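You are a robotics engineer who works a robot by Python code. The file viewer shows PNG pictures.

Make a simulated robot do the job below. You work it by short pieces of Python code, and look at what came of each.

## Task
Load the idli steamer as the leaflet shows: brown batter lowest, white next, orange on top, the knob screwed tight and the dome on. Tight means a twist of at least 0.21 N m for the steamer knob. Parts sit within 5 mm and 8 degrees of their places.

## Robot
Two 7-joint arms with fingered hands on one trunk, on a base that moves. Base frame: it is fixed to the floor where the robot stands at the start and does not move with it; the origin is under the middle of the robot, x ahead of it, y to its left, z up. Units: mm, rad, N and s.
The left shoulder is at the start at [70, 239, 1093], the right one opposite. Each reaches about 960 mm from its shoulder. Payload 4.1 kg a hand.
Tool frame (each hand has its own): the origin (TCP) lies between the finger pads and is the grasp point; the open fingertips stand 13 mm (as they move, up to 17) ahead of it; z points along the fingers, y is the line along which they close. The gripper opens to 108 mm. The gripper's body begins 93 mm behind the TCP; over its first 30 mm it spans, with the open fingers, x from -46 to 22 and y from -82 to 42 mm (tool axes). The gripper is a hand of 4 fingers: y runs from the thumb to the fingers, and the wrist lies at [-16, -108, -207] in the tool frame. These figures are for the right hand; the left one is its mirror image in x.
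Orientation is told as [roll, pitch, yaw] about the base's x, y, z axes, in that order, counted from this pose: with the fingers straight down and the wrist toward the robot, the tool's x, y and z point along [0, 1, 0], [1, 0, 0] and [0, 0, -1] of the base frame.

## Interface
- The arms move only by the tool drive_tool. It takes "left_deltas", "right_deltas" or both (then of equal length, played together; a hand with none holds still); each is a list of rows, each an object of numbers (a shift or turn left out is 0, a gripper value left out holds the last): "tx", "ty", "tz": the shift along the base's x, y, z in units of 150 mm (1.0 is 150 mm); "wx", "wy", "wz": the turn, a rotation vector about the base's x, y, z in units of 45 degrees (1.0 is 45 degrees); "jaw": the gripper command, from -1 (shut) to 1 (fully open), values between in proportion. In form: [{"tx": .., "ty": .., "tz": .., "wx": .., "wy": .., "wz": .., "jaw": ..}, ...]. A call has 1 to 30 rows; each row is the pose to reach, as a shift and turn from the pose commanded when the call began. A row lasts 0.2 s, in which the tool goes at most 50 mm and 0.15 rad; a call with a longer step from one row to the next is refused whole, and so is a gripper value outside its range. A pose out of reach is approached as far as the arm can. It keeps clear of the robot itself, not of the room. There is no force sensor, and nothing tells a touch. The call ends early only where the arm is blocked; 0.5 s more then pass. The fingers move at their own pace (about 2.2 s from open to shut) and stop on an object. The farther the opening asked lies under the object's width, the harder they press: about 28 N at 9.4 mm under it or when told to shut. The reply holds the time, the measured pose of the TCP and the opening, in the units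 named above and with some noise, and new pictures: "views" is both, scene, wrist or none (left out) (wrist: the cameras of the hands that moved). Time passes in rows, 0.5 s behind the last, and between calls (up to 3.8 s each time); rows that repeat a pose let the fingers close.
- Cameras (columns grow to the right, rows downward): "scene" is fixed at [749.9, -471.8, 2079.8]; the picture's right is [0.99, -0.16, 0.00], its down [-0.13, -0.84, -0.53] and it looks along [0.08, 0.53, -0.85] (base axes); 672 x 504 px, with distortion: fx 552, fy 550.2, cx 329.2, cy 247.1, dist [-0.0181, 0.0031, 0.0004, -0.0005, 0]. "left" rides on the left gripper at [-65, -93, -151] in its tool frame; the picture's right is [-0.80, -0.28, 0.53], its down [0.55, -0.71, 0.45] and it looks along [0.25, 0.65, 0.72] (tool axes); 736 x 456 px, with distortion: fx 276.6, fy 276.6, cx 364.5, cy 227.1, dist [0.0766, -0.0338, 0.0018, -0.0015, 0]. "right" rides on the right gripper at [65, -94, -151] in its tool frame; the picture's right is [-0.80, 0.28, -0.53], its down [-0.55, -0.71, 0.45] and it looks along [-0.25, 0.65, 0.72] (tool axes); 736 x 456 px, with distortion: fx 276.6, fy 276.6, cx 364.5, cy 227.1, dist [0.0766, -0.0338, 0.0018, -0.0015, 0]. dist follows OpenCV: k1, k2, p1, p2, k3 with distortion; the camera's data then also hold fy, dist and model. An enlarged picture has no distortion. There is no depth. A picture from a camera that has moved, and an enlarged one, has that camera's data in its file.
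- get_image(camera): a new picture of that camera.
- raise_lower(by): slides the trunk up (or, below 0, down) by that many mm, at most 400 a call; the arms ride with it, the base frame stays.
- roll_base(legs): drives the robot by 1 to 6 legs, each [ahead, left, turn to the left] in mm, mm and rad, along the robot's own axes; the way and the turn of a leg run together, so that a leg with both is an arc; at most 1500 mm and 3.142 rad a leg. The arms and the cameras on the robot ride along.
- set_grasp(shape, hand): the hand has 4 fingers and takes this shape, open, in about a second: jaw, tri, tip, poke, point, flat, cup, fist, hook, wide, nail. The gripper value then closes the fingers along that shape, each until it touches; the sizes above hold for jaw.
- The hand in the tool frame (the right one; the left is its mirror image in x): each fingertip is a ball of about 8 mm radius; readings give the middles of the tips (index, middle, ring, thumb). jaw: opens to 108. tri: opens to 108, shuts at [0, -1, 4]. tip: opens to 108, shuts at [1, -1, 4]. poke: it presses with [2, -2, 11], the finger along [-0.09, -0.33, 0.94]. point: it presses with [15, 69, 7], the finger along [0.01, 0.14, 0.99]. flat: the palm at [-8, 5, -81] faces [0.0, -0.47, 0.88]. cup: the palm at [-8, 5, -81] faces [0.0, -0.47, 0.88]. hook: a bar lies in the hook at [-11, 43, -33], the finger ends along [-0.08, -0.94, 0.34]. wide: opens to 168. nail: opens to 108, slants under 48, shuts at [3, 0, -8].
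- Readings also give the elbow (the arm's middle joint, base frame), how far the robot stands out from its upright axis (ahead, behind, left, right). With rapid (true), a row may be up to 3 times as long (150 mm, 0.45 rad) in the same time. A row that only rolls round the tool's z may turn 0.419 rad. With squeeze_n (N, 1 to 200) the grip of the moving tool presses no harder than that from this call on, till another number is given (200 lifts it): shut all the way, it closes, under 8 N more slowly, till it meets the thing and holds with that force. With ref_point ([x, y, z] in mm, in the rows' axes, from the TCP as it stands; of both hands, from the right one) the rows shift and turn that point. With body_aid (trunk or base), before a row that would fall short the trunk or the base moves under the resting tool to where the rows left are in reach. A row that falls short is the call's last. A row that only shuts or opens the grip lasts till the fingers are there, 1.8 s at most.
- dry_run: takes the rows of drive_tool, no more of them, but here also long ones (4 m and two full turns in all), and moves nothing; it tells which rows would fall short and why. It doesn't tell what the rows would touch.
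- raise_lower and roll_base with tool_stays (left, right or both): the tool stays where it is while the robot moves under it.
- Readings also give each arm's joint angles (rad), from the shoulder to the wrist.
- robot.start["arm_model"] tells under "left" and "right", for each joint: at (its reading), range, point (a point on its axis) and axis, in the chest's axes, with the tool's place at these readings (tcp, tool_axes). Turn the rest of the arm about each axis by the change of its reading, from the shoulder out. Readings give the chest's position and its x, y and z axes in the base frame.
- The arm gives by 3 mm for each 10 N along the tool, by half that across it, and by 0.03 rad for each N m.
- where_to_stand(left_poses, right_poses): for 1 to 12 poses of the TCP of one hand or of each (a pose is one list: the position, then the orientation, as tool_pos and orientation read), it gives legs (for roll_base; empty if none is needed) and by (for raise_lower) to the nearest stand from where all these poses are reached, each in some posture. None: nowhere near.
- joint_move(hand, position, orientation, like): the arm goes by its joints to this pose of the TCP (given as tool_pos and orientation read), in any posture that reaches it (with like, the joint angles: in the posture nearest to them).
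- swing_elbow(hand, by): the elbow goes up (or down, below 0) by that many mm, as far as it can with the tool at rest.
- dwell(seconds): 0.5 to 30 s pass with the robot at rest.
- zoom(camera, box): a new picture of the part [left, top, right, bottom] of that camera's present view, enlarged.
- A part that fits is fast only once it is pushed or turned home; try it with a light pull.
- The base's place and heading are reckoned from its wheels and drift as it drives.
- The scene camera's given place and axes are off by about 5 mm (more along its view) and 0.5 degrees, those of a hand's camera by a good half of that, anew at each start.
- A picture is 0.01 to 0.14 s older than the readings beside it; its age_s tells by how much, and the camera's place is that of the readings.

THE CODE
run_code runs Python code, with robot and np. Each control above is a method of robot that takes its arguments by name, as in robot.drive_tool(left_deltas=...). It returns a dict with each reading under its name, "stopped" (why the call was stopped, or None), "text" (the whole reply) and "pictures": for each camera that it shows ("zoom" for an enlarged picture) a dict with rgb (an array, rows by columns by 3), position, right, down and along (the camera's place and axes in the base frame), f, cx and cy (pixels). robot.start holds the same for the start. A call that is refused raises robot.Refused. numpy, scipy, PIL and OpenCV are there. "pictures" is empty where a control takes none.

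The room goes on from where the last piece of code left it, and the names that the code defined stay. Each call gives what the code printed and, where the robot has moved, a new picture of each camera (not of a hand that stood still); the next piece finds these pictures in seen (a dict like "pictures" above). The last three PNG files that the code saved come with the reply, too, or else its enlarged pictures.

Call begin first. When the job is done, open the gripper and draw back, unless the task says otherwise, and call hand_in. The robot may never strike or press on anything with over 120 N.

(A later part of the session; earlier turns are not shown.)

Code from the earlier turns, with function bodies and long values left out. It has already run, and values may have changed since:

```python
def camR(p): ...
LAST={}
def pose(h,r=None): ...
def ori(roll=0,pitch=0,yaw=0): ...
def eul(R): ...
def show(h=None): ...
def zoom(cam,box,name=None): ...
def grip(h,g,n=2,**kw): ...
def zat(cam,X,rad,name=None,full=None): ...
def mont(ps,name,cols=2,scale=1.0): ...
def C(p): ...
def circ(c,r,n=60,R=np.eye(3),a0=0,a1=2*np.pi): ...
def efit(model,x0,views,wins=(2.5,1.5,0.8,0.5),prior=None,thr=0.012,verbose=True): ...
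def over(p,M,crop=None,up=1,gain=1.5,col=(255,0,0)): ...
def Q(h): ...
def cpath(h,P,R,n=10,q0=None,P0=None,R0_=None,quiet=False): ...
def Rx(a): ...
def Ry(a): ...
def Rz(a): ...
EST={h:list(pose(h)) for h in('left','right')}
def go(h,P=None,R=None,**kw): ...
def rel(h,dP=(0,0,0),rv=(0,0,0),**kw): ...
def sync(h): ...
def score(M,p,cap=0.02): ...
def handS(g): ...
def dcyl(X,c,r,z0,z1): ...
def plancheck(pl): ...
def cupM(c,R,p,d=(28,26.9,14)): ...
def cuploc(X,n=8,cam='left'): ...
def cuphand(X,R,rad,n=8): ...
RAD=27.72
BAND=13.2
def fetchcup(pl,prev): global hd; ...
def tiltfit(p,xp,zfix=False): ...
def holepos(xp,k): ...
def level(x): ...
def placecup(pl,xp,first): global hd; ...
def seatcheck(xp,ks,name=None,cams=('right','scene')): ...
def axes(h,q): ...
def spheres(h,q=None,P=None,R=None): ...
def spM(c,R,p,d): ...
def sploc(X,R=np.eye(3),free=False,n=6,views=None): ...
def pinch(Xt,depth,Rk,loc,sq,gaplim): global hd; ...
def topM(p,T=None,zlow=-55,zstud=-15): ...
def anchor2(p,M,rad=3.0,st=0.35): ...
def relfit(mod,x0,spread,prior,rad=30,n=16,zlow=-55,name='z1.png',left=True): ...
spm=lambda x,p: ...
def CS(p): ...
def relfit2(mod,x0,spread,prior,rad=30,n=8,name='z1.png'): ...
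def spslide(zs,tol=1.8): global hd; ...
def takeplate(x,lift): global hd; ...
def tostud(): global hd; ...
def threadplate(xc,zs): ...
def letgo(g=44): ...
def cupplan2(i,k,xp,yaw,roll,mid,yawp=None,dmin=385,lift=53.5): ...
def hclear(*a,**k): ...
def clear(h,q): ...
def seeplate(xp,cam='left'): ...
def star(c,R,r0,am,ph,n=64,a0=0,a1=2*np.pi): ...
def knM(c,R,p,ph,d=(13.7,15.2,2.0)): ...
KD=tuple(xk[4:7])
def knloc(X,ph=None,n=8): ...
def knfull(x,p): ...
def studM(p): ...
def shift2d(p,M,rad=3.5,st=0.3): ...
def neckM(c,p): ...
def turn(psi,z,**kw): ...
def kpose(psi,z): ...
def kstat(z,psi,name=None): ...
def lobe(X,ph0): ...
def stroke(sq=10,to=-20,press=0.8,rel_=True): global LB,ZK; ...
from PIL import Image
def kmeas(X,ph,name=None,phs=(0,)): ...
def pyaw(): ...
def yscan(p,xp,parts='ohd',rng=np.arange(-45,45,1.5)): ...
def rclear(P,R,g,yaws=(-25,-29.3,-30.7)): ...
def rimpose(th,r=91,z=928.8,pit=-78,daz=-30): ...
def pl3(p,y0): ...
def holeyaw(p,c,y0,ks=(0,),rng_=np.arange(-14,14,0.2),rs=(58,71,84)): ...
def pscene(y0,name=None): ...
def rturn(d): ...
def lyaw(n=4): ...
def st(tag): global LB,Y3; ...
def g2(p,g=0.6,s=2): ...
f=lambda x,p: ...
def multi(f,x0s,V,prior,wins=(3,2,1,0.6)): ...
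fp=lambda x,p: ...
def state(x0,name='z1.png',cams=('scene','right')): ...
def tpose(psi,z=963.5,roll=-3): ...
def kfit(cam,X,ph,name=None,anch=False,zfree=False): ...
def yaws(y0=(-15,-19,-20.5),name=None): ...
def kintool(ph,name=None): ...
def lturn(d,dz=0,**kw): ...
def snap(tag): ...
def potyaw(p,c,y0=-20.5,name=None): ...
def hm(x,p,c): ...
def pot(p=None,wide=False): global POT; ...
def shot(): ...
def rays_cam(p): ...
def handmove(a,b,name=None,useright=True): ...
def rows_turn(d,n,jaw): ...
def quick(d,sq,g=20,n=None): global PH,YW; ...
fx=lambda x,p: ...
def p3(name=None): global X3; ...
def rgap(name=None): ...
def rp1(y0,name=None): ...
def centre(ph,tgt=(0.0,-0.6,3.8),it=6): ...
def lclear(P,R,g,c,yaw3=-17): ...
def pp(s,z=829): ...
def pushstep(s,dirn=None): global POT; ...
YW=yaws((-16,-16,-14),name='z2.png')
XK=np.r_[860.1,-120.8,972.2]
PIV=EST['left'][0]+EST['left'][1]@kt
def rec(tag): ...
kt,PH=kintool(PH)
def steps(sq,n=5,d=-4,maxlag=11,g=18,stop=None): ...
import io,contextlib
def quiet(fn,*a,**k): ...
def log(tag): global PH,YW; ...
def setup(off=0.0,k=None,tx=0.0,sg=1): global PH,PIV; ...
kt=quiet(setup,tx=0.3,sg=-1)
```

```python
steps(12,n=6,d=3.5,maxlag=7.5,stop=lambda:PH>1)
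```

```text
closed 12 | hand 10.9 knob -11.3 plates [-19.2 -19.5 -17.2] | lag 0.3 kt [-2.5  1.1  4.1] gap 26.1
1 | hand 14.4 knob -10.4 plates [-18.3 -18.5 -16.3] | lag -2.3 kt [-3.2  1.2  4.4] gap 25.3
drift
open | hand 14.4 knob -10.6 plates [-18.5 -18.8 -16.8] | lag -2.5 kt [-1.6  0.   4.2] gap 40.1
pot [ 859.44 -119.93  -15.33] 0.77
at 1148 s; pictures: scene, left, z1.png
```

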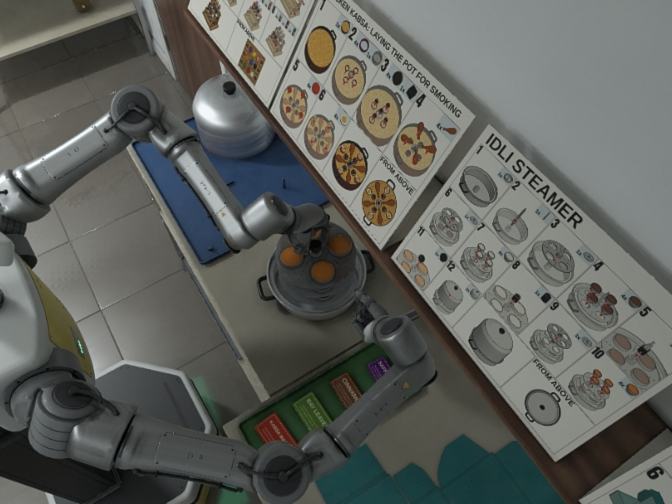

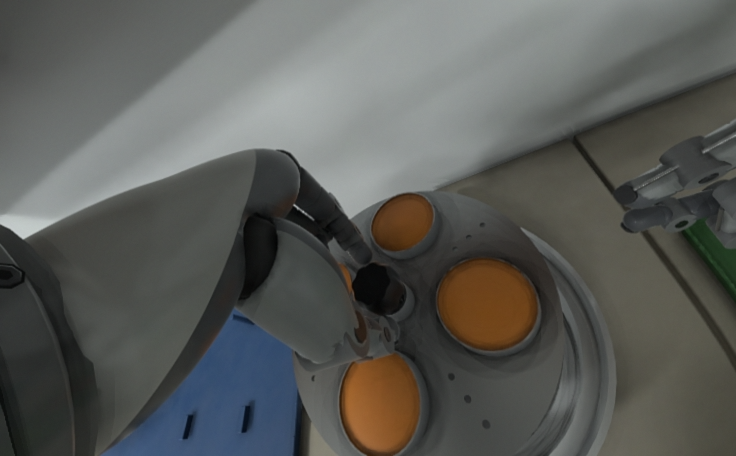

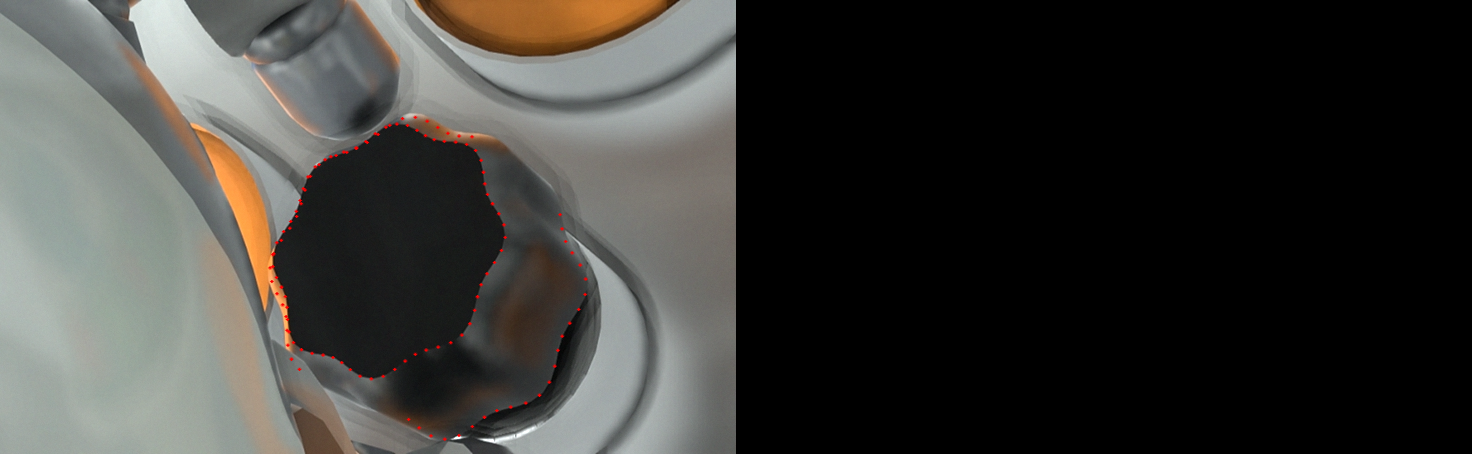

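```python
def steps(sq,n=5,d=-4,maxlag=11,g=18,stop=None,xm=4.6):
    grip('left',g,n=1,squeeze_n=sq);kt,l0=log('closed %g'%sq)
    for i in range(n):
        if abs(kt[0])>xm or LAST['left_finger_gap']<20.5: print('drift');break
        lturn(d);kt,l=log(i+1)
        if abs(l)>maxlag or (stop and stop()): break
    grip('left',40,n=1);kt,l=log('open');print('pot',*pot())
kt=quiet(setup,tx=0.6,sg=-1,off=-2);print(kt)
if abs(kt[0]-0.6)>1.5: kt,PH=quiet(centre,PH,(0.6,-0.6,3.8));PIV=EST['left'][0]+EST['left'][1]@kt;print(kt)
steps(12,n=7,d=3.5,maxlag=9,stop=lambda:PH>1)
```

```text
[ 1.19 -0.06  3.41]
closed 12 | hand 9.6 knob -9.5 plates [-18.  -18.1 -15.8] | lag 3.4 kt [0.9 0.  2.9] gap 27.9
1 | hand 13.2 knob -5.7 plates [-14.5 -14.5 -12.1] | lag 3.6 kt [ 0.4 -1.1  3.4] gap 27.8
2 | hand 16.7 knob -3.0 plates [-11.5 -11.4  -9.2] | lag 2.8 kt [ 0.1 -0.9  4.2] gap 26.9
3 | hand 19.9 knob -3.1 plates [-11.9 -11.7  -9.4] | lag -0.5 kt [-0.8 -1.9  3.8] gap 27.0
4 | hand 23.5 knob -2.4 plates [-12.1 -11.8  -9.5] | lag -3.4 kt [ 0.2 -1.5  3.8] gap 27.3
5 | hand 27.2 knob -2.0 plates [-11.6 -11.2  -8.9] | lag -6.7 kt [ 0.8 -0.2  4.1] gap 27.3
6 | hand 30.4 knob -1.0 plates [-11.3 -10.7  -8.4] | lag -8.9 kt [ 0.7 -0.5  3.7] gap 27.4
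7 | hand 34.1 knob 0.4 plates [-10.7  -9.8  -7.5] | lag -11.2 kt [ 2.4 -1.1  2.4] gap 26.8
open | hand 34.2 knob -1.0 plates [-11.1 -10.1  -7.9] | lag -12.7 kt [2.5 0.3 2.8] gap 41.4
pot [ 859.47 -119.94  -15.28] 0.77
at 1161 s; pictures: scene, left, z1.png
```

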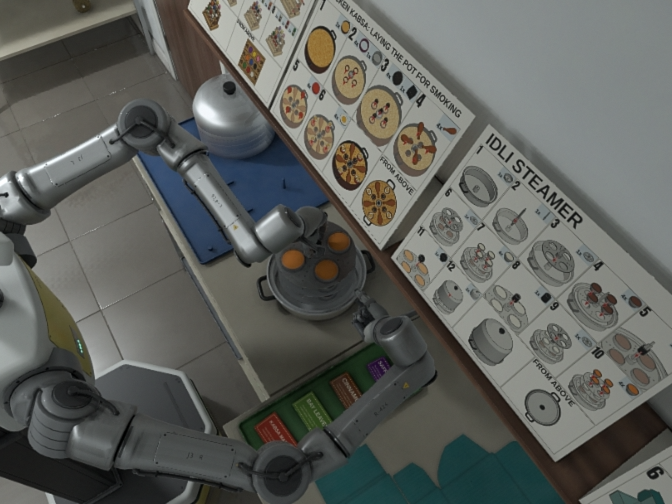

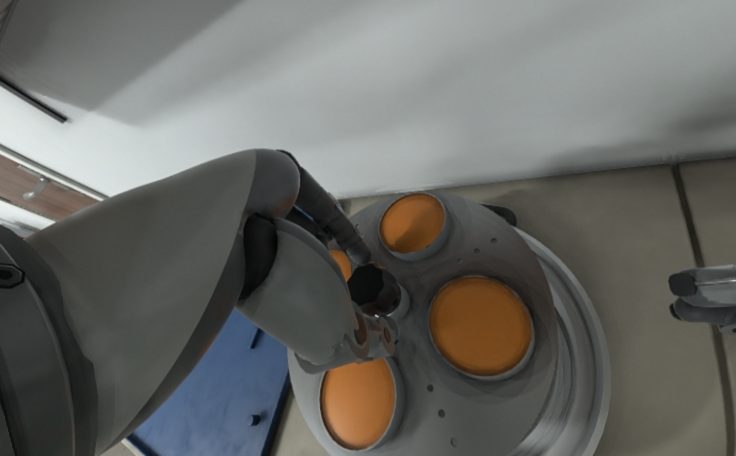

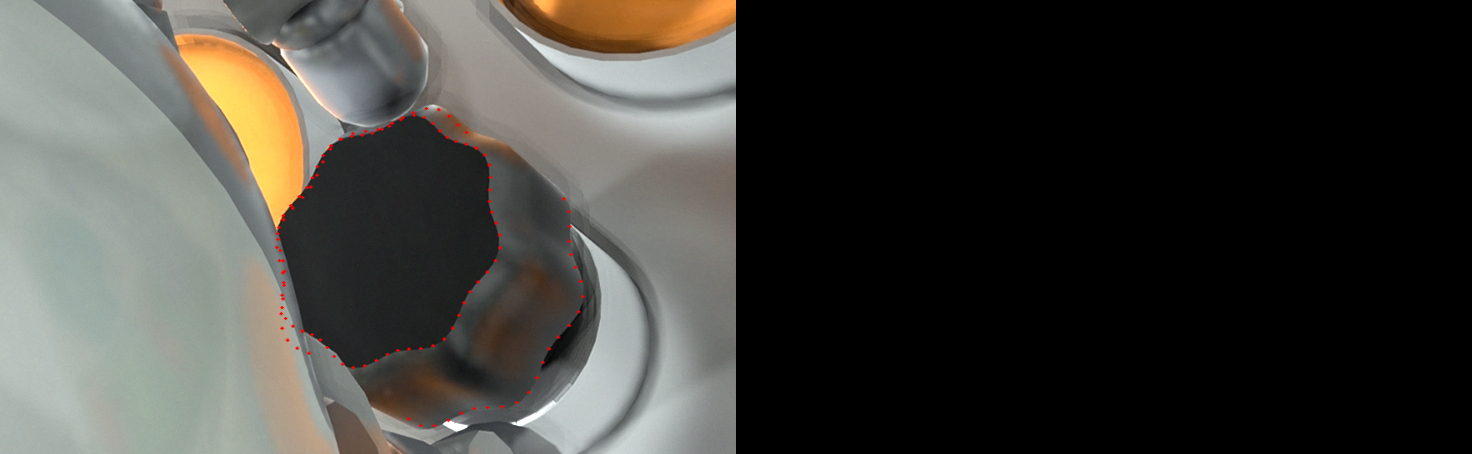

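```python
def prep(off=0,tx=0.7,sg=1):
    global PH,PIV
    kt=quiet(setup,tx=tx,sg=sg,off=off)
    if abs(kt[0]-tx)>1.2: kt,PH=quiet(centre,PH,(tx,-0.6,3.8));PIV=EST['left'][0]+EST['left'][1]@kt
    print('prep',kt.round(1));return abs(kt[0]-tx)<1.5
if prep(): steps(12,n=4,d=-4,maxlag=4)
if prep(): steps(20,n=6,d=-3.5,maxlag=15,g=15,xm=3.8)
```

```text
prep [1.3 0.7 3.8]
closed 12 | hand 21.3 knob -1.3 plates [-11.4 -10.4  -8.3] | lag -0.1 kt [ 0.2 -0.1  2.6] gap 27.2
1 | hand 17.4 knob -1.6 plates [-11.9 -10.8  -8.5] | lag 3.5 kt [ 1.  -1.2  4. ] gap 28.5
2 | hand 13.3 knob -3.9 plates [-13.7 -12.8 -10.6] | lag 5.3 kt [ 1.5 -0.6  4.3] gap 26.8
open | hand 13.3 knob -3.3 plates [-13.1 -12.3 -10.1] | lag 5.9 kt [ 1.  -1.   4.2] gap 39.2
pot [ 859.5  -119.94  -15.25] 0.78
prep [ 0.4 -1.5  2.5]
closed 20 | hand 19.1 knob -1.8 plates [-12.5 -11.5  -9.2] | lag 1.6 kt [-0.4 -0.5  1.5] gap 28.2
1 | hand 15.5 knob -4.6 plates [-14.7 -13.7 -11.4] | lag 2.4 kt [-1.1  0.2  2.8] gap 27.8
2 | hand 12.2 knob -7.5 plates [-17.7 -16.7 -14.3] | lag 2.7 kt [-1.2 -0.1  2.6] gap 27.8
3 | hand 8.6 knob -10.5 plates [-20.  -19.1 -16.8] | lag 3.4 kt [-0.6  0.5  2.8] gap 27.8
4 | hand 5.4 knob -11.8 plates [-20.9 -20.2 -18.2] | lag 5.3 kt [-0.2  1.2  2. ] gap 27.7
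5 | hand 1.7 knob -12.4 plates [-21.4 -20.9 -18.9] | lag 8.5 kt [-0.2  0.4  2.4] gap 27.4
6 | hand -1.8 knob -13.2 plates [-21.5 -21.2 -19.3] | lag 11.1 kt [ 0.4 -0.1  2.1] gap 27.5
open | hand -2.0 knob -11.8 plates [-20.7 -20.4 -18.3] | lag 12.8 kt [ 0.5 -1.6  3.5] gap 41.6
pot [ 859.5  -119.93  -15.32] 0.78
at 1184 s; pictures: scene, left, z1.png
```

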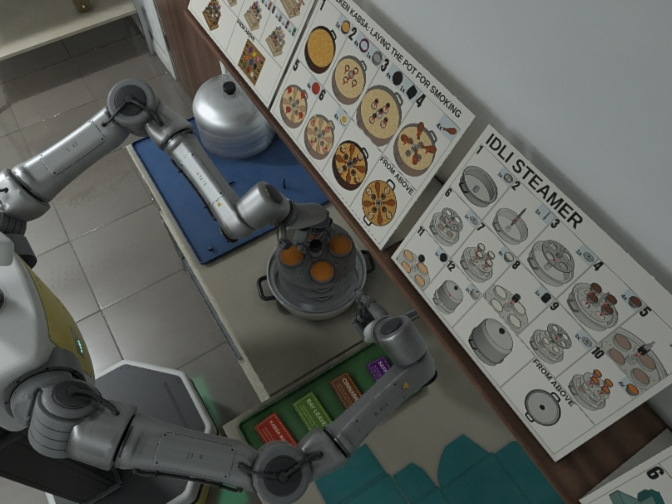

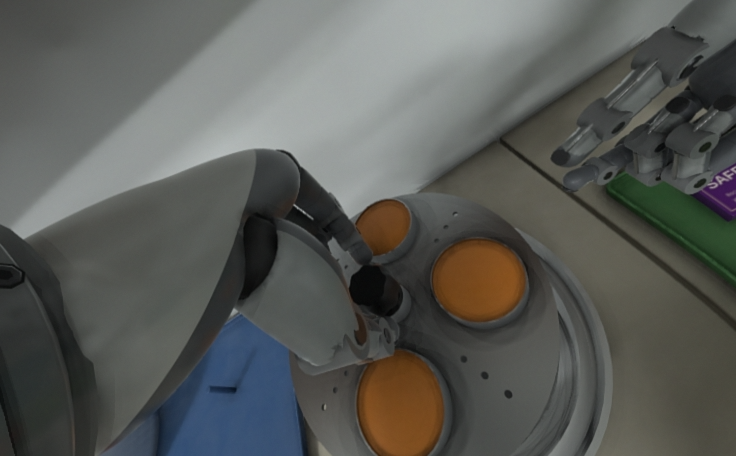

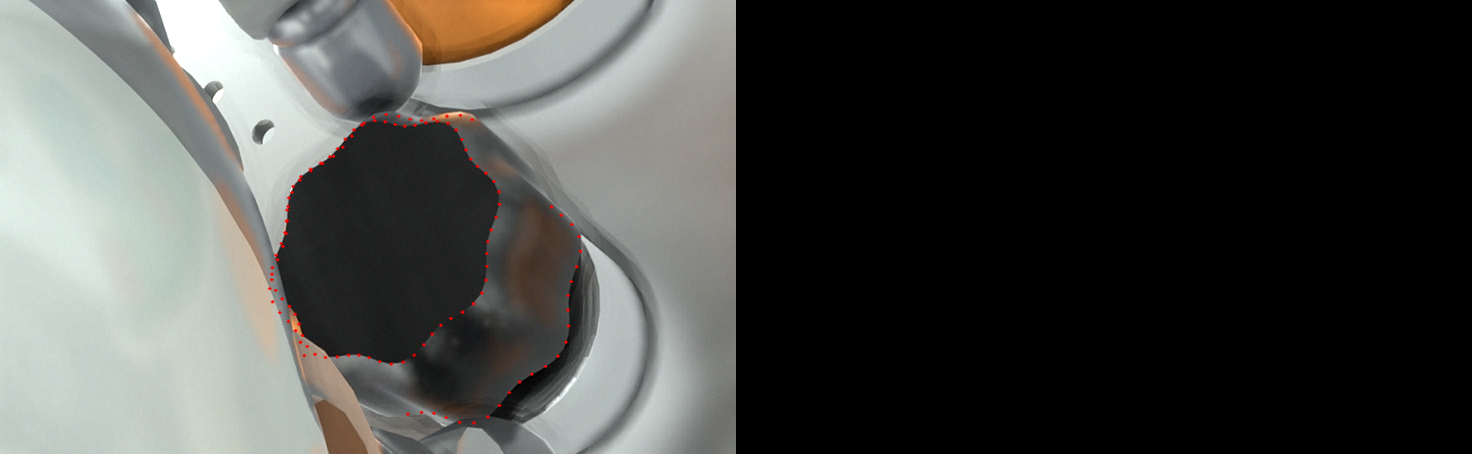

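```python
BOXF=[290,175,451,375]
FL=[]
_log=log
def log(tag):
    r=_log(tag);FL.append((tag,zoom('left',[270,200,464,320+0]),zoom('left',[310,280,439,360]),np.array(LAST['left_fingertips'])[[0,3]]));return r
if prep(off=0): steps(28,n=6,d=-3.5,maxlag=19,g=8,xm=3.8)
print([f_[3].tolist() for f_ in FL])
if FL:
    sel=[FL[0],FL[len(FL)//2],FL[-2]]
    Image.fromarray(np.vstack([np.hstack([np.array(g2(f_[k],0.55,0.7))[:310,:510] for f_ in sel]) for k in(1,2)])).save('z2.png')
```

```text
prep [ 1.7 -1.1  2. ]
closed 28 | hand 10.5 knob -6.6 plates [-17.3 -16.9 -14.7] | lag 5.4 kt [1.8 0.1 2.5] gap 22.7
1 | hand 7.1 knob -9.3 plates [-18.4 -18.1 -16. ] | lag 6.1 kt [ 1.8 -0.6  0.7] gap 22.5
2 | hand 3.8 knob -11.7 plates [-20.8 -20.3 -18.3] | lag 6.9 kt [ 1.7 -1.5  1.1] gap 22.5
3 | hand 0.2 knob -13.3 plates [-21.5 -21.3 -19.4] | lag 9.0 kt [ 1.9 -0.8  3.4] gap 22.4
4 | hand -3.0 knob -14.7 plates [-21.7 -21.7 -20.1] | lag 10.8 kt [ 2.4 -0.9  3. ] gap 22.4
5 | hand -6.4 knob -18.0 plates [-21.8 -21.9 -20.3] | lag 11.0 kt [ 2.2 -0.3  3.1] gap 22.6
6 | hand -9.8 knob -21.4 plates [-21.9 -22.  -20.4] | lag 10.8 kt [ 1.7 -0.5  3.1] gap 22.6
open | hand -10.3 knob -19.2 plates [-21.1 -21.  -19.2] | lag 13.7 kt [1.5 0.5 0.8] gap 42.4
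pot [ 859.48 -119.96  -15.29] 0.77
[[[0.1, 18.3, 4.4], [0.7, -20.8, 2.7]], [[0.2, 18.7, 4.0], [0.7, -20.8, 2.7]], [[0.2, 18.7, 4.0], [0.7, -20.8, 2.7]], [[0.2, 18.7, 4.0], [0.7, -20.8, 2.7]], [[0.2, 18.7, 4.0], [0.7, -20.8, 2.7]], [[0.1, 20.6, 3.6], [0.7, -20.8, 2.7]], [[0.1, 20.6, 3.6], [0.7, -20.8, 2.7]], [[0.2, 28.1, 3.9], [2.2, -28.2, 3.7]]]
at 1200 s; pictures: scene, left, z1.png, z2.png
```

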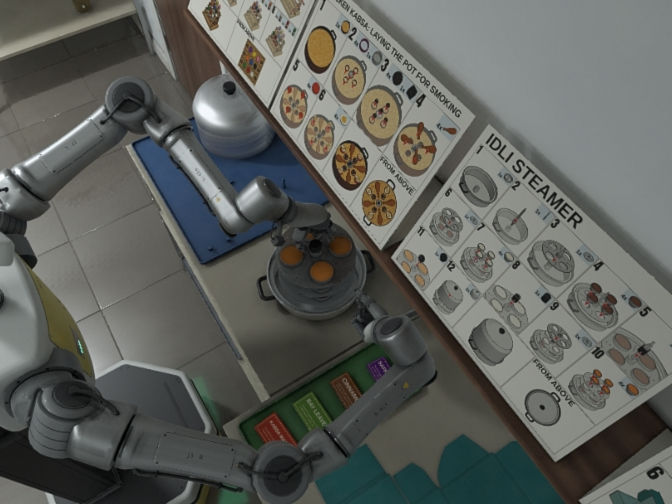

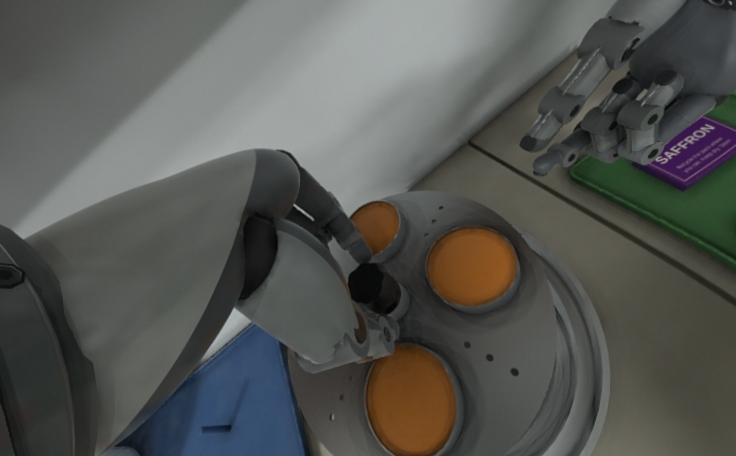

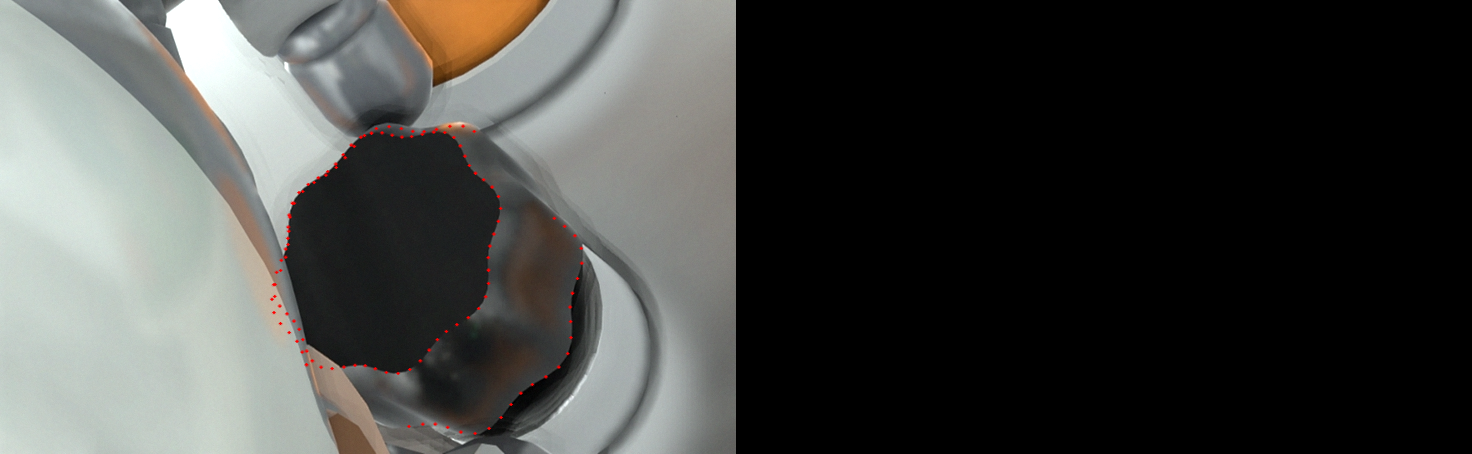

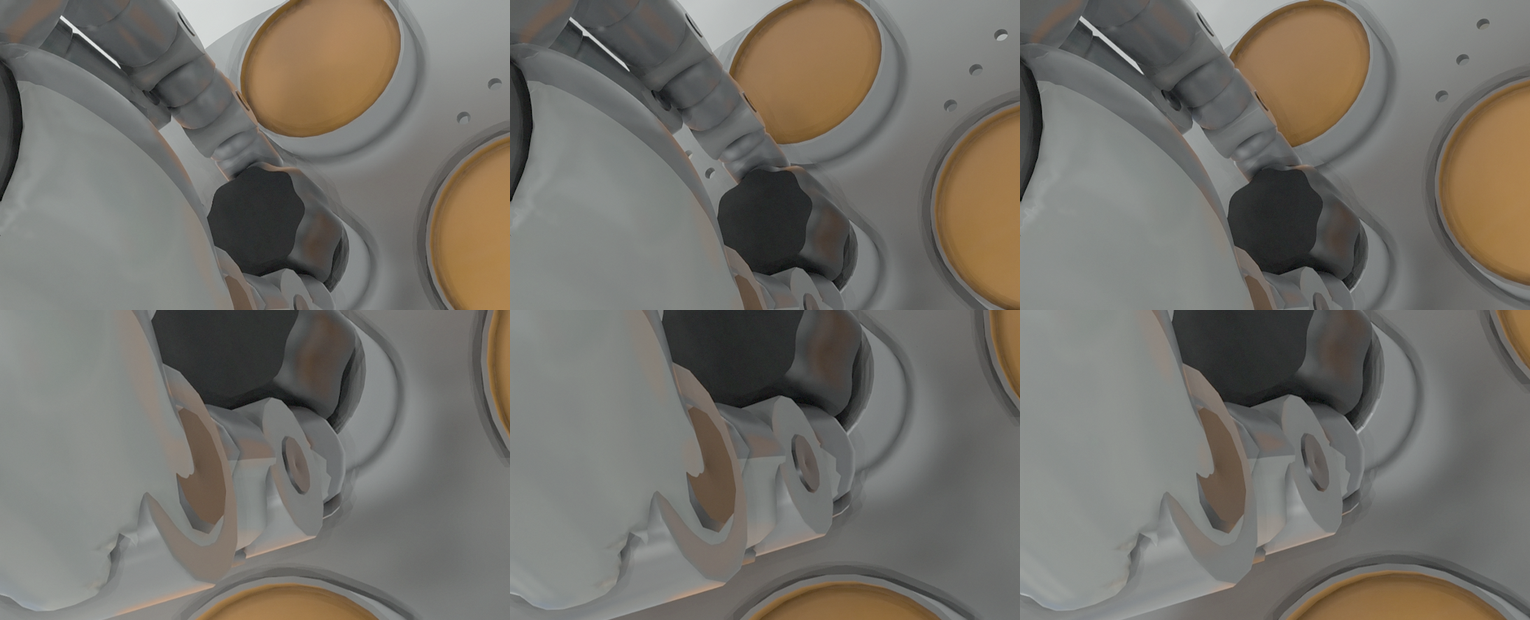

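```python
log=_log
def setup(off=0.0,k=None,tx=0.0,sg=1,ymid=20):
    global PIV,PH
    y=eul(EST['left'][1])[2];v=PH+22.5+off;v=v+45*(np.round((ymid-v)/45) if k is None else k)
    kt,PH=kintool(PH);e=kt-np.array([tx,-0.6,3.8]);PIV=EST['left'][0]+EST['left'][1]@kt
    rel('left',EST['left'][1]@e,free=False)
    lturn(v-y+4*sg);lturn(-4*sg);kt,PH=centre(PH,(tx,-0.6,3.8));PIV=EST['left'][0]+EST['left'][1]@kt;return kt
def kintool(ph,name=None):
    Xn,ph1,s,p,Mk=kfit('left',XK,ph);Pm,Rm=pose('left');v=p['position']-Xn;az=np.arctan2(v[1],v[0])
    def mod(x,p):
        X=x[:3];a=np.radians(x[3])
        return np.vstack([star(X,np.eye(3),KD[0],0.7,a,64),star(X-[0,0,KD[2]],np.eye(3),KD[1],0.8,a,30,az+1.6,az+4.68),star(X-[0,0,17],np.eye(3),KD[1],0.8,a,24,az-1.3,az+1.3)])
    x=efit(mod,np.r_[Xn,ph1],[p],wins=(0.8,0.5,0.3),prior=[3,3,3,3],verbose=False,thr=0.006)
    kt=(x[:3]-[0,0,8.7]-Pm)@Rm;print('   knob in tool',kt.round(1),'lobe %.1f'%x[3],'rel %.1f'%(x[3]-eul(Rm)[2]),'score %.2f'%score(mod(x,p),p))
    if name: mont([over(p,mod(x,p),None,1,2.0)],name)
    return kt,x[3]
if prep(off=-5,tx=0.4):
    print(clear('left',Q('left')))
    steps(28,n=int((eul(EST['left'][1])[2]+22)/5),d=-5,maxlag=17.5,g=8,xm=3.8)
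```

```text
prep [ 1.  -0.2  3.4]
[ 62. 146. 202. 138.]
closed 28 | hand -1.9 knob -17.1 plates [-19.4 -19.2 -17.4] | lag 7.4 kt [ 0.5 -0.2  2.6] gap 25.7
1 | hand -6.6 knob -19.9 plates [-21.4 -21.4 -19.7] | lag 9.2 kt [0.4 0.3 3.8] gap 24.9
2 | hand -11.6 knob -22.2 plates [-22.1 -22.2 -20.8] | lag 11.9 kt [0.5 0.1 4. ] gap 24.5
3 | hand -16.5 knob -26.2 plates [-22.1 -22.4 -20.9] | lag 12.8 kt [-0.1 -0.1  4.6] gap 24.6
4 | hand -21.4 knob -30.2 plates [-22.2 -22.5 -21.2] | lag 13.7 kt [-0.1  0.3  4.6] gap 23.9
open | hand -21.7 knob -30.1 plates [-21.4 -21.5 -20. ] | lag 14.2 kt [-1.   3.3  5.4] gap 40.8
pot [ 859.47 -120.    -15.29] 0.77
at 1212 s; pictures: scene, left, z1.png
```

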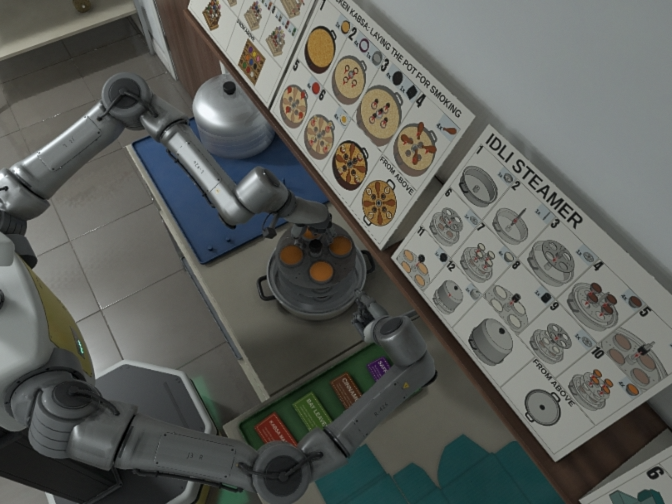

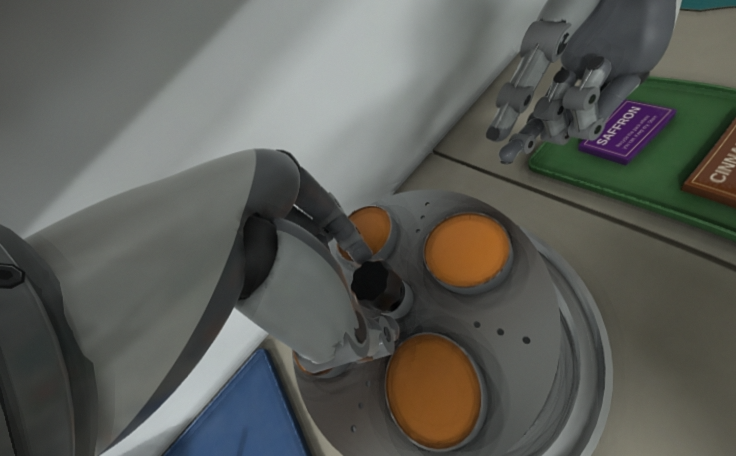

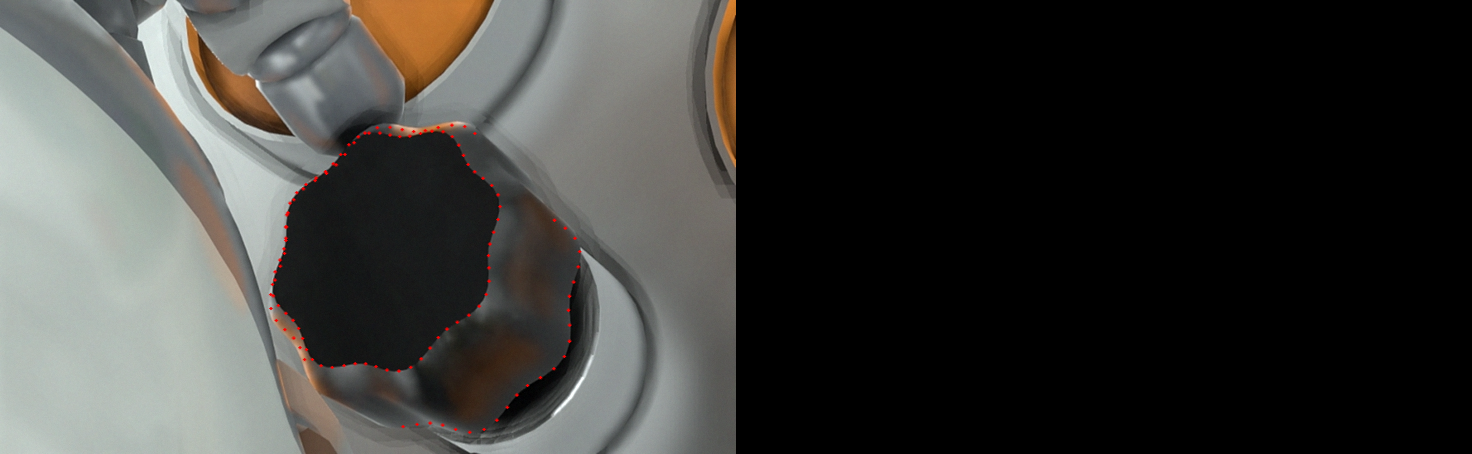

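```python
if prep(off=-7,tx=0.4):
    print(clear('left',Q('left')))
    steps(28,n=int((eul(EST['left'][1])[2]+20)/5),d=-5,maxlag=18,g=8,xm=3.8)
```

```text
prep [0.9 0.2 3.5]
[ 60. 157. 202. 136.]
closed 28 | hand 30.4 knob -33.0 plates [-21.9 -22.1 -20.5] | lag 4.1 kt [0.3 0.5 3. ] gap 23.5
1 | hand 25.4 knob -36.1 plates [-22.3 -22.8 -21.5] | lag 6.1 kt [1.4 0.3 3.4] gap 22.4
2 | hand 20.4 knob -39.6 plates [-22.5 -23.1 -22. ] | lag 7.4 kt [1.9 0.4 3.5] gap 22.3
3 | hand 15.7 knob -44.6 plates [-22.7 -23.5 -22.4] | lag 7.2 kt [1.5 0.3 3.7] gap 22.4
4 | hand 10.9 knob -49.6 plates [-22.8 -23.6 -22.7] | lag 7.0 kt [1.4 0.5 3.3] gap 22.3
5 | hand 5.5 knob -53.6 plates [-23.  -23.8 -22.9] | lag 8.4 kt [0.9 0.8 4.1] gap 22.3
6 | hand 0.8 knob -58.1 plates [-23.  -23.9 -23. ] | lag 8.6 kt [0.9 0.2 3.7] gap 22.3
7 | hand -4.5 knob -62.1 plates [-23.1 -24.  -23.1] | lag 9.9 kt [1.  0.5 3.4] gap 22.3
8 | hand -9.5 knob -58.9 plates [-22.4 -23.  -22. ] | lag 18.0 kt [1.6 1.3 3.3] gap 22.8
open | hand -9.7 knob -59.8 plates [-21.4 -22.  -20.9] | lag 17.3 kt [-1.8  0.2  2.9] gap 39.9
pot [ 859.49 -119.95  -15.31] 0.76
at 1230 s; pictures: scene, left, z1.png
```

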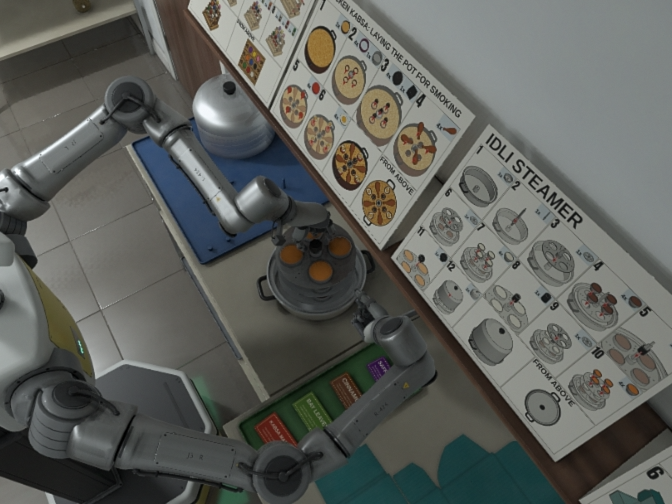

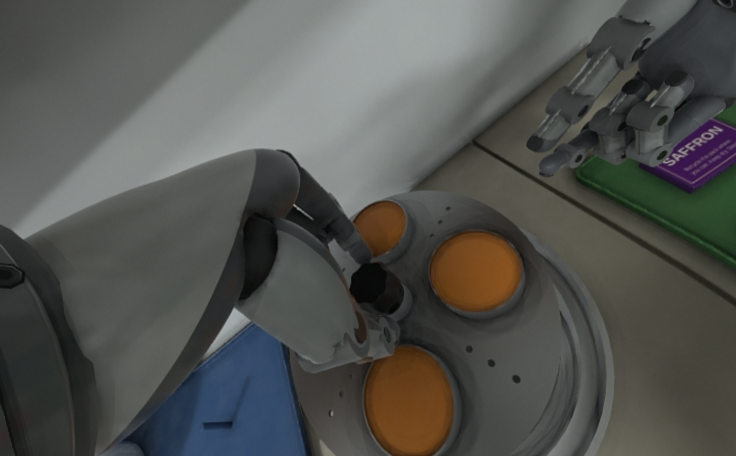

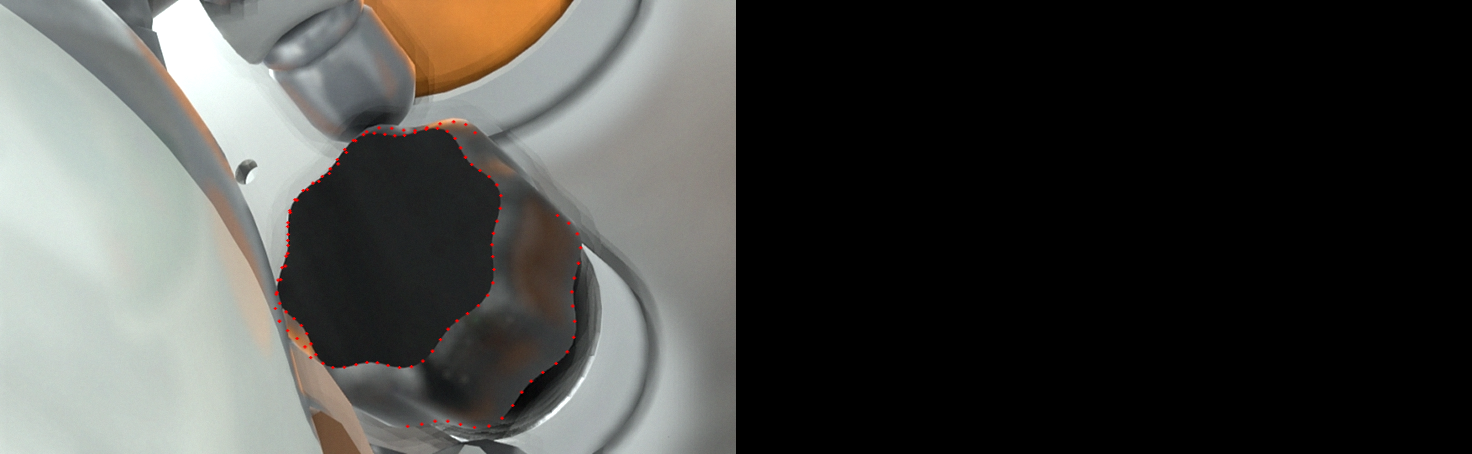

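```python
print('before',PH,YW)
if prep(off=-7,tx=0.4):
    print(clear('left',Q('left')))
    steps(28,n=int((eul(EST['left'][1])[2]+20)/3),d=-3,maxlag=16,g=8,xm=3.8)
```

```text
before -59.817153179572934 [np.float64(-21.367729536846824), np.float64(-22.008894948210227), np.float64(-20.92281874204287)]
prep [-0.4 -0.2  3.6]
[ 60. 144. 202. 137.]
closed 28 | hand 0.6 knob -60.7 plates [-22.4 -23.  -22. ] | lag 6.2 kt [-0.6 -0.3  2.8] gap 22.6
1 | hand -2.1 knob -61.5 plates [-22.5 -23.3 -22.4] | lag 8.1 kt [ 0.3 -0.   3.4] gap 22.4
2 | hand -4.8 knob -62.6 plates [-22.9 -23.8 -23. ] | lag 9.7 kt [-0.5  0.4  2.2] gap 22.4
3 | hand -7.9 knob -63.2 plates [-22.4 -23.4 -22.7] | lag 12.2 kt [-1.8 -0.8  1.7] gap 22.3
4 | hand -11.0 knob -62.5 plates [-22.  -22.9 -22.3] | lag 16.0 kt [-3.4 -1.3  2. ] gap 21.8
open | hand -11.4 knob -60.6 plates [-21.7 -22.4 -21.4] | lag 18.3 kt [2.2 0.2 7. ] gap 41.6
pot [ 859.5  -119.96  -15.36] 0.75
at 1240 s; pictures: scene, z1.png
```

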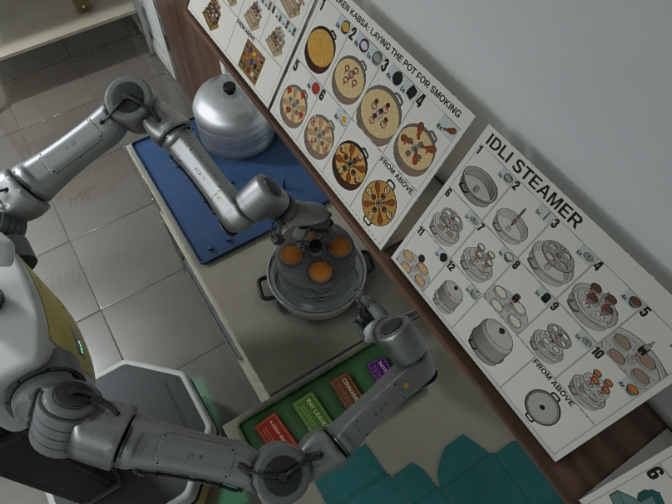

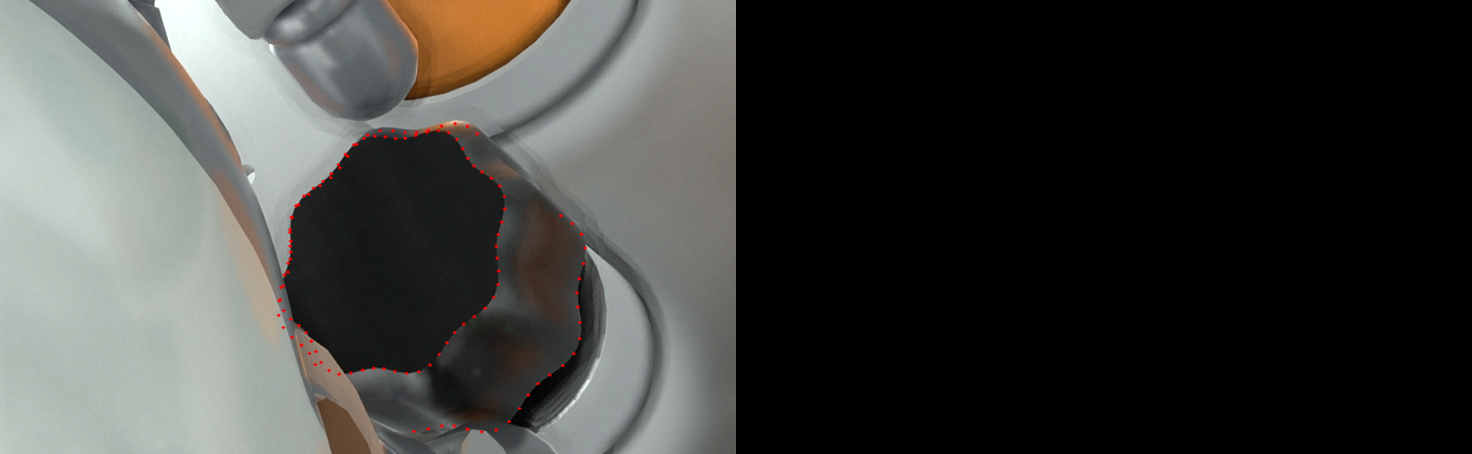

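```python
def gauge(off=-5,n=4,d=-2.5,sq=28,lagstop=9.0):
    if not prep(off=off,tx=0.5): return
    S0=shot();y0=eul(EST['left'][1])[2]
    grip('left',8,n=1,squeeze_n=sq);kt,l=log('closed');S1=shot();handmove(S0,S1,useright=False);handmove(S0,S1)
    for i in range(n):
        if l>lagstop or abs(kt[0])>3.5: break
        lturn(d);kt,l=log('%d cmd %.2f'%(i+1,eul(EST['left'][1])[2]))
    A=shot();fa=np.array(LAST['left_fingertips'])[[0,3]].tolist();grip('left',40,n=1);B=shot();print(fa)
    handmove(A,B,useright=False);handmove(A,B);log('open');print(A['q'].tolist(),B['q'].tolist())
    return A,B
AB=gauge()
```

```text
prep [-0.3 -0.5  3.5]
closed | hand 2.0 knob -61.6 plates [-22.4 -23.1 -22.1] | lag 3.8 kt [-0.5  1.3  4.1] gap 23.3
   hand moved mm [-0.82  0.4   0.61] deg [ 0.02 -0.05  0.1 ] yaw sd 0.004 n 14258 | readings [-1.  -0.2  0.3] [ 0.06 -0.11  0.11]
   hand moved mm [-0.63  0.29  0.5 ] deg [ 0.03 -0.03  0.11] yaw sd 0.002 n 35904 | readings [-1.  -0.2  0.3] [ 0.06 -0.11  0.11]
1 cmd -0.61 | hand -0.7 knob -62.3 plates [-22.7 -23.5 -22.6] | lag 5.9 kt [-0.1  0.9  4.3] gap 22.8
2 cmd -3.11 | hand -2.7 knob -63.3 plates [-23.  -23.8 -23. ] | lag 6.9 kt [0.1 1.1 4.2] gap 22.8
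3 cmd -5.61 | hand -5.1 knob -64.3 plates [-23.1 -24.1 -23.4] | lag 8.3 kt [0.8 1.4 4.3] gap 22.4
4 cmd -8.11 | hand -7.6 knob -66.9 plates [-23.2 -24.2 -23.5] | lag 8.2 kt [0.7 1.3 4.3] gap 22.4
[[-0.3, 18.8, 4.3], [1.3, -21.2, 3.2]]
   hand moved mm [0.15 0.03 0.29] deg [-0.01 -0.01 -0.51] yaw sd 0.003 n 17883 | readings [0.2 0.1 0.3] [-0.06  0.01 -0.69]
   hand moved mm [-0.07 -0.09  0.55] deg [ 0.03 -0.04 -0.5 ] yaw sd 0.002 n 41839 | readings [0.2 0.1 0.3] [-0.06  0.01 -0.69]
open | hand -8.3 knob -64.3 plates [-22.2 -23.  -22.1] | lag 11.4 kt [0.5 0.8 5.1] gap 39.4
[1.806, 0.562, -1.67, 1.721, 1.124, -1.073, 1.618] [1.806, 0.564, -1.67, 1.724, 1.122, -1.068, 1.611]
at 1250 s; pictures: scene, left, z1.png
```

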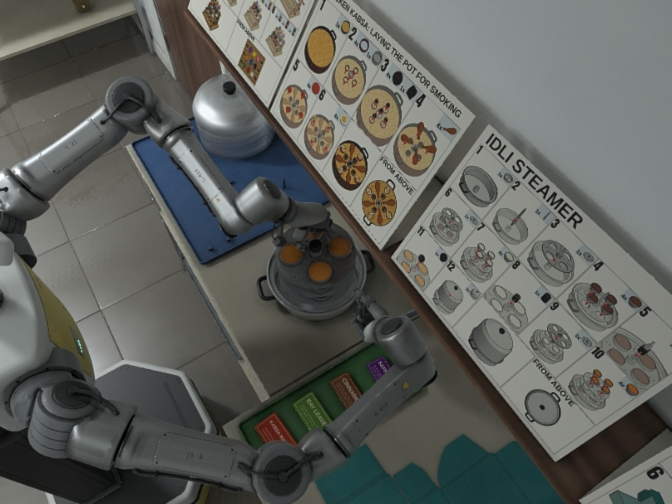

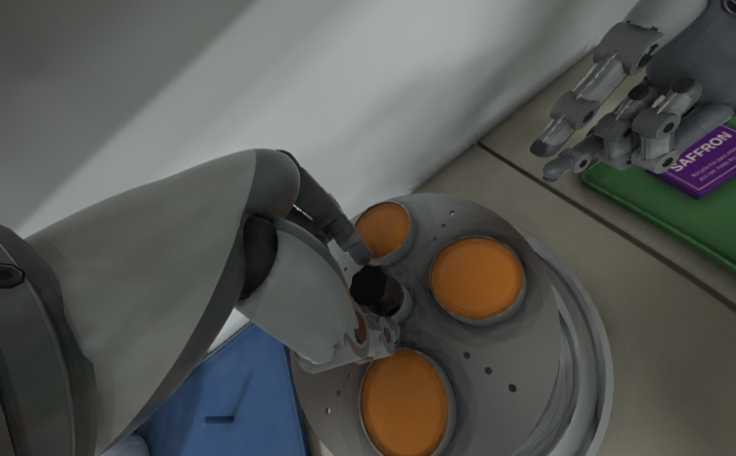

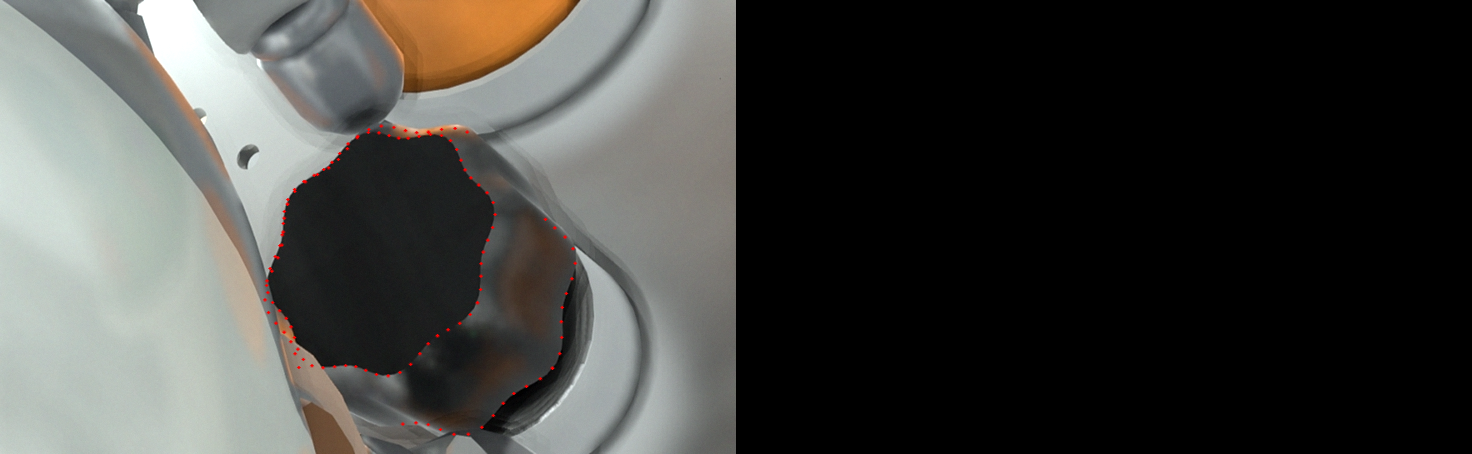

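```python
CP=np.array([860.3,-119.3]);a3=np.radians(YW[2]+90);CC=np.r_[CP+61*np.array([np.cos(a3),np.sin(a3)]),942.3]
sync('left');rel('left',[0,0,38],step=8);grip('left',62,n=1);ft=np.array(LAST['left_fingertips'])[[0,3]];print(ft)
R=Rz(YW[2])@ori(-15,0,0);mid=ft.mean(0);mid[0]=ft[1,0]-0.5;mid[2]=ft[:,2].max()-0.5;PC=CC-R@mid;RC=R
def lclear2(P,R,g):
    S=handS(g);X=P+S[:,:3]@R.T;r=S[:,3];c=np.r_[CP,0];o={}
    o['p3']=(dcyl(X,c,99,920,930.3)-r).min();o['knob']=(dcyl(X,c,16.5,930,973)-r).min()
    for k in range(4):
        a=np.radians(YW[2]+90*k);o['cup%d'%k]=(dcyl(X,c+[61*np.cos(a),61*np.sin(a),0],26.3,920,944.3)-r).min()
    o['shelf']=hclear(P,R,g,skip=('rod','pot'))['shelf']
    return {k:round(float(v)) for k,v in o.items()}
print(lclear2(PC,R,62),lclear2(PC+[0,0,60],R,62),cpath('left',PC+[0,0,60],R)[1:])
go('left',PC+[0,0,60],R,step=20);go('left',PC+[0,0,18],R,step=12);show('left');print(PC)
def cupfit(c0,cams=('left','scene'),name=None):
    V=[C(zat(cam,c0,45)) for cam in cams];f_=lambda x,p:cupM(x[:3],Ry(x[4])@Rx(x[3]),p,(RAD,RAD-1.12,BAND))
    s,x=multi(f_,[np.r_[c0[:2]+[a,b],944.3,0,0] for a,b in((0,0),(2,0),(-2,0),(0,2),(0,-2))],V,[3,3,2,2,2],wins=(1.5,0.8,0.5))
    Pm,Rm=pose('left');fb=np.array(LAST['left_fingertips'])[[0,3]]@Rm.T+Pm
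    print('   cup',x.round(1),'%.2f'%s,'balls r',np.linalg.norm(fb[:,:2]-x[:2],axis=1).round(1),'z',fb[:,2].round(1))
    if name: mont([over(p,np.vstack([f_(x,p)]+[circ(t,8,20,camR(p)) for t in fb]),None,1,1.8) for p in V],name)
    return x
xc=cupfit(np.r_[CC[:2],944.3],name='z1.png')
```

```text
[[ -0.8  39.    5.3]
 [  3.8 -39.1   3. ]]
left path clear [ -0. 115. 238. 157.] ikerr 0.000 q [ 1.72  0.79 -1.56  1.71  1.37 -0.78  1.15]
{'p3': 5, 'knob': 45, 'cup0': 27, 'cup1': 4, 'cup2': 28, 'cup3': 90, 'shelf': 19} {'p3': 65, 'knob': 53, 'cup0': 61, 'cup1': 52, 'cup2': 62, 'cup3': 107, 'shelf': -4} (array([ -0., 115., 238., 157.]), np.float64(4.2685188021264074e-05))
left [882.87 -63.51 961.6 ] [-15.07   0.11 -21.97] gap 62.8 tip q [ 1.66  0.77 -1.58  1.72  1.26 -0.75  1.21] elb [ 614.47  323.31 1212.8 ]
[882.56 -64.6  947.79]
   cup [883.2 -64.  944.2   0.2  -0.8] 0.74 balls r [38.5 39.8] z [956.6 957.8]
at 1254 s; pictures: scene, left, z1.png
```

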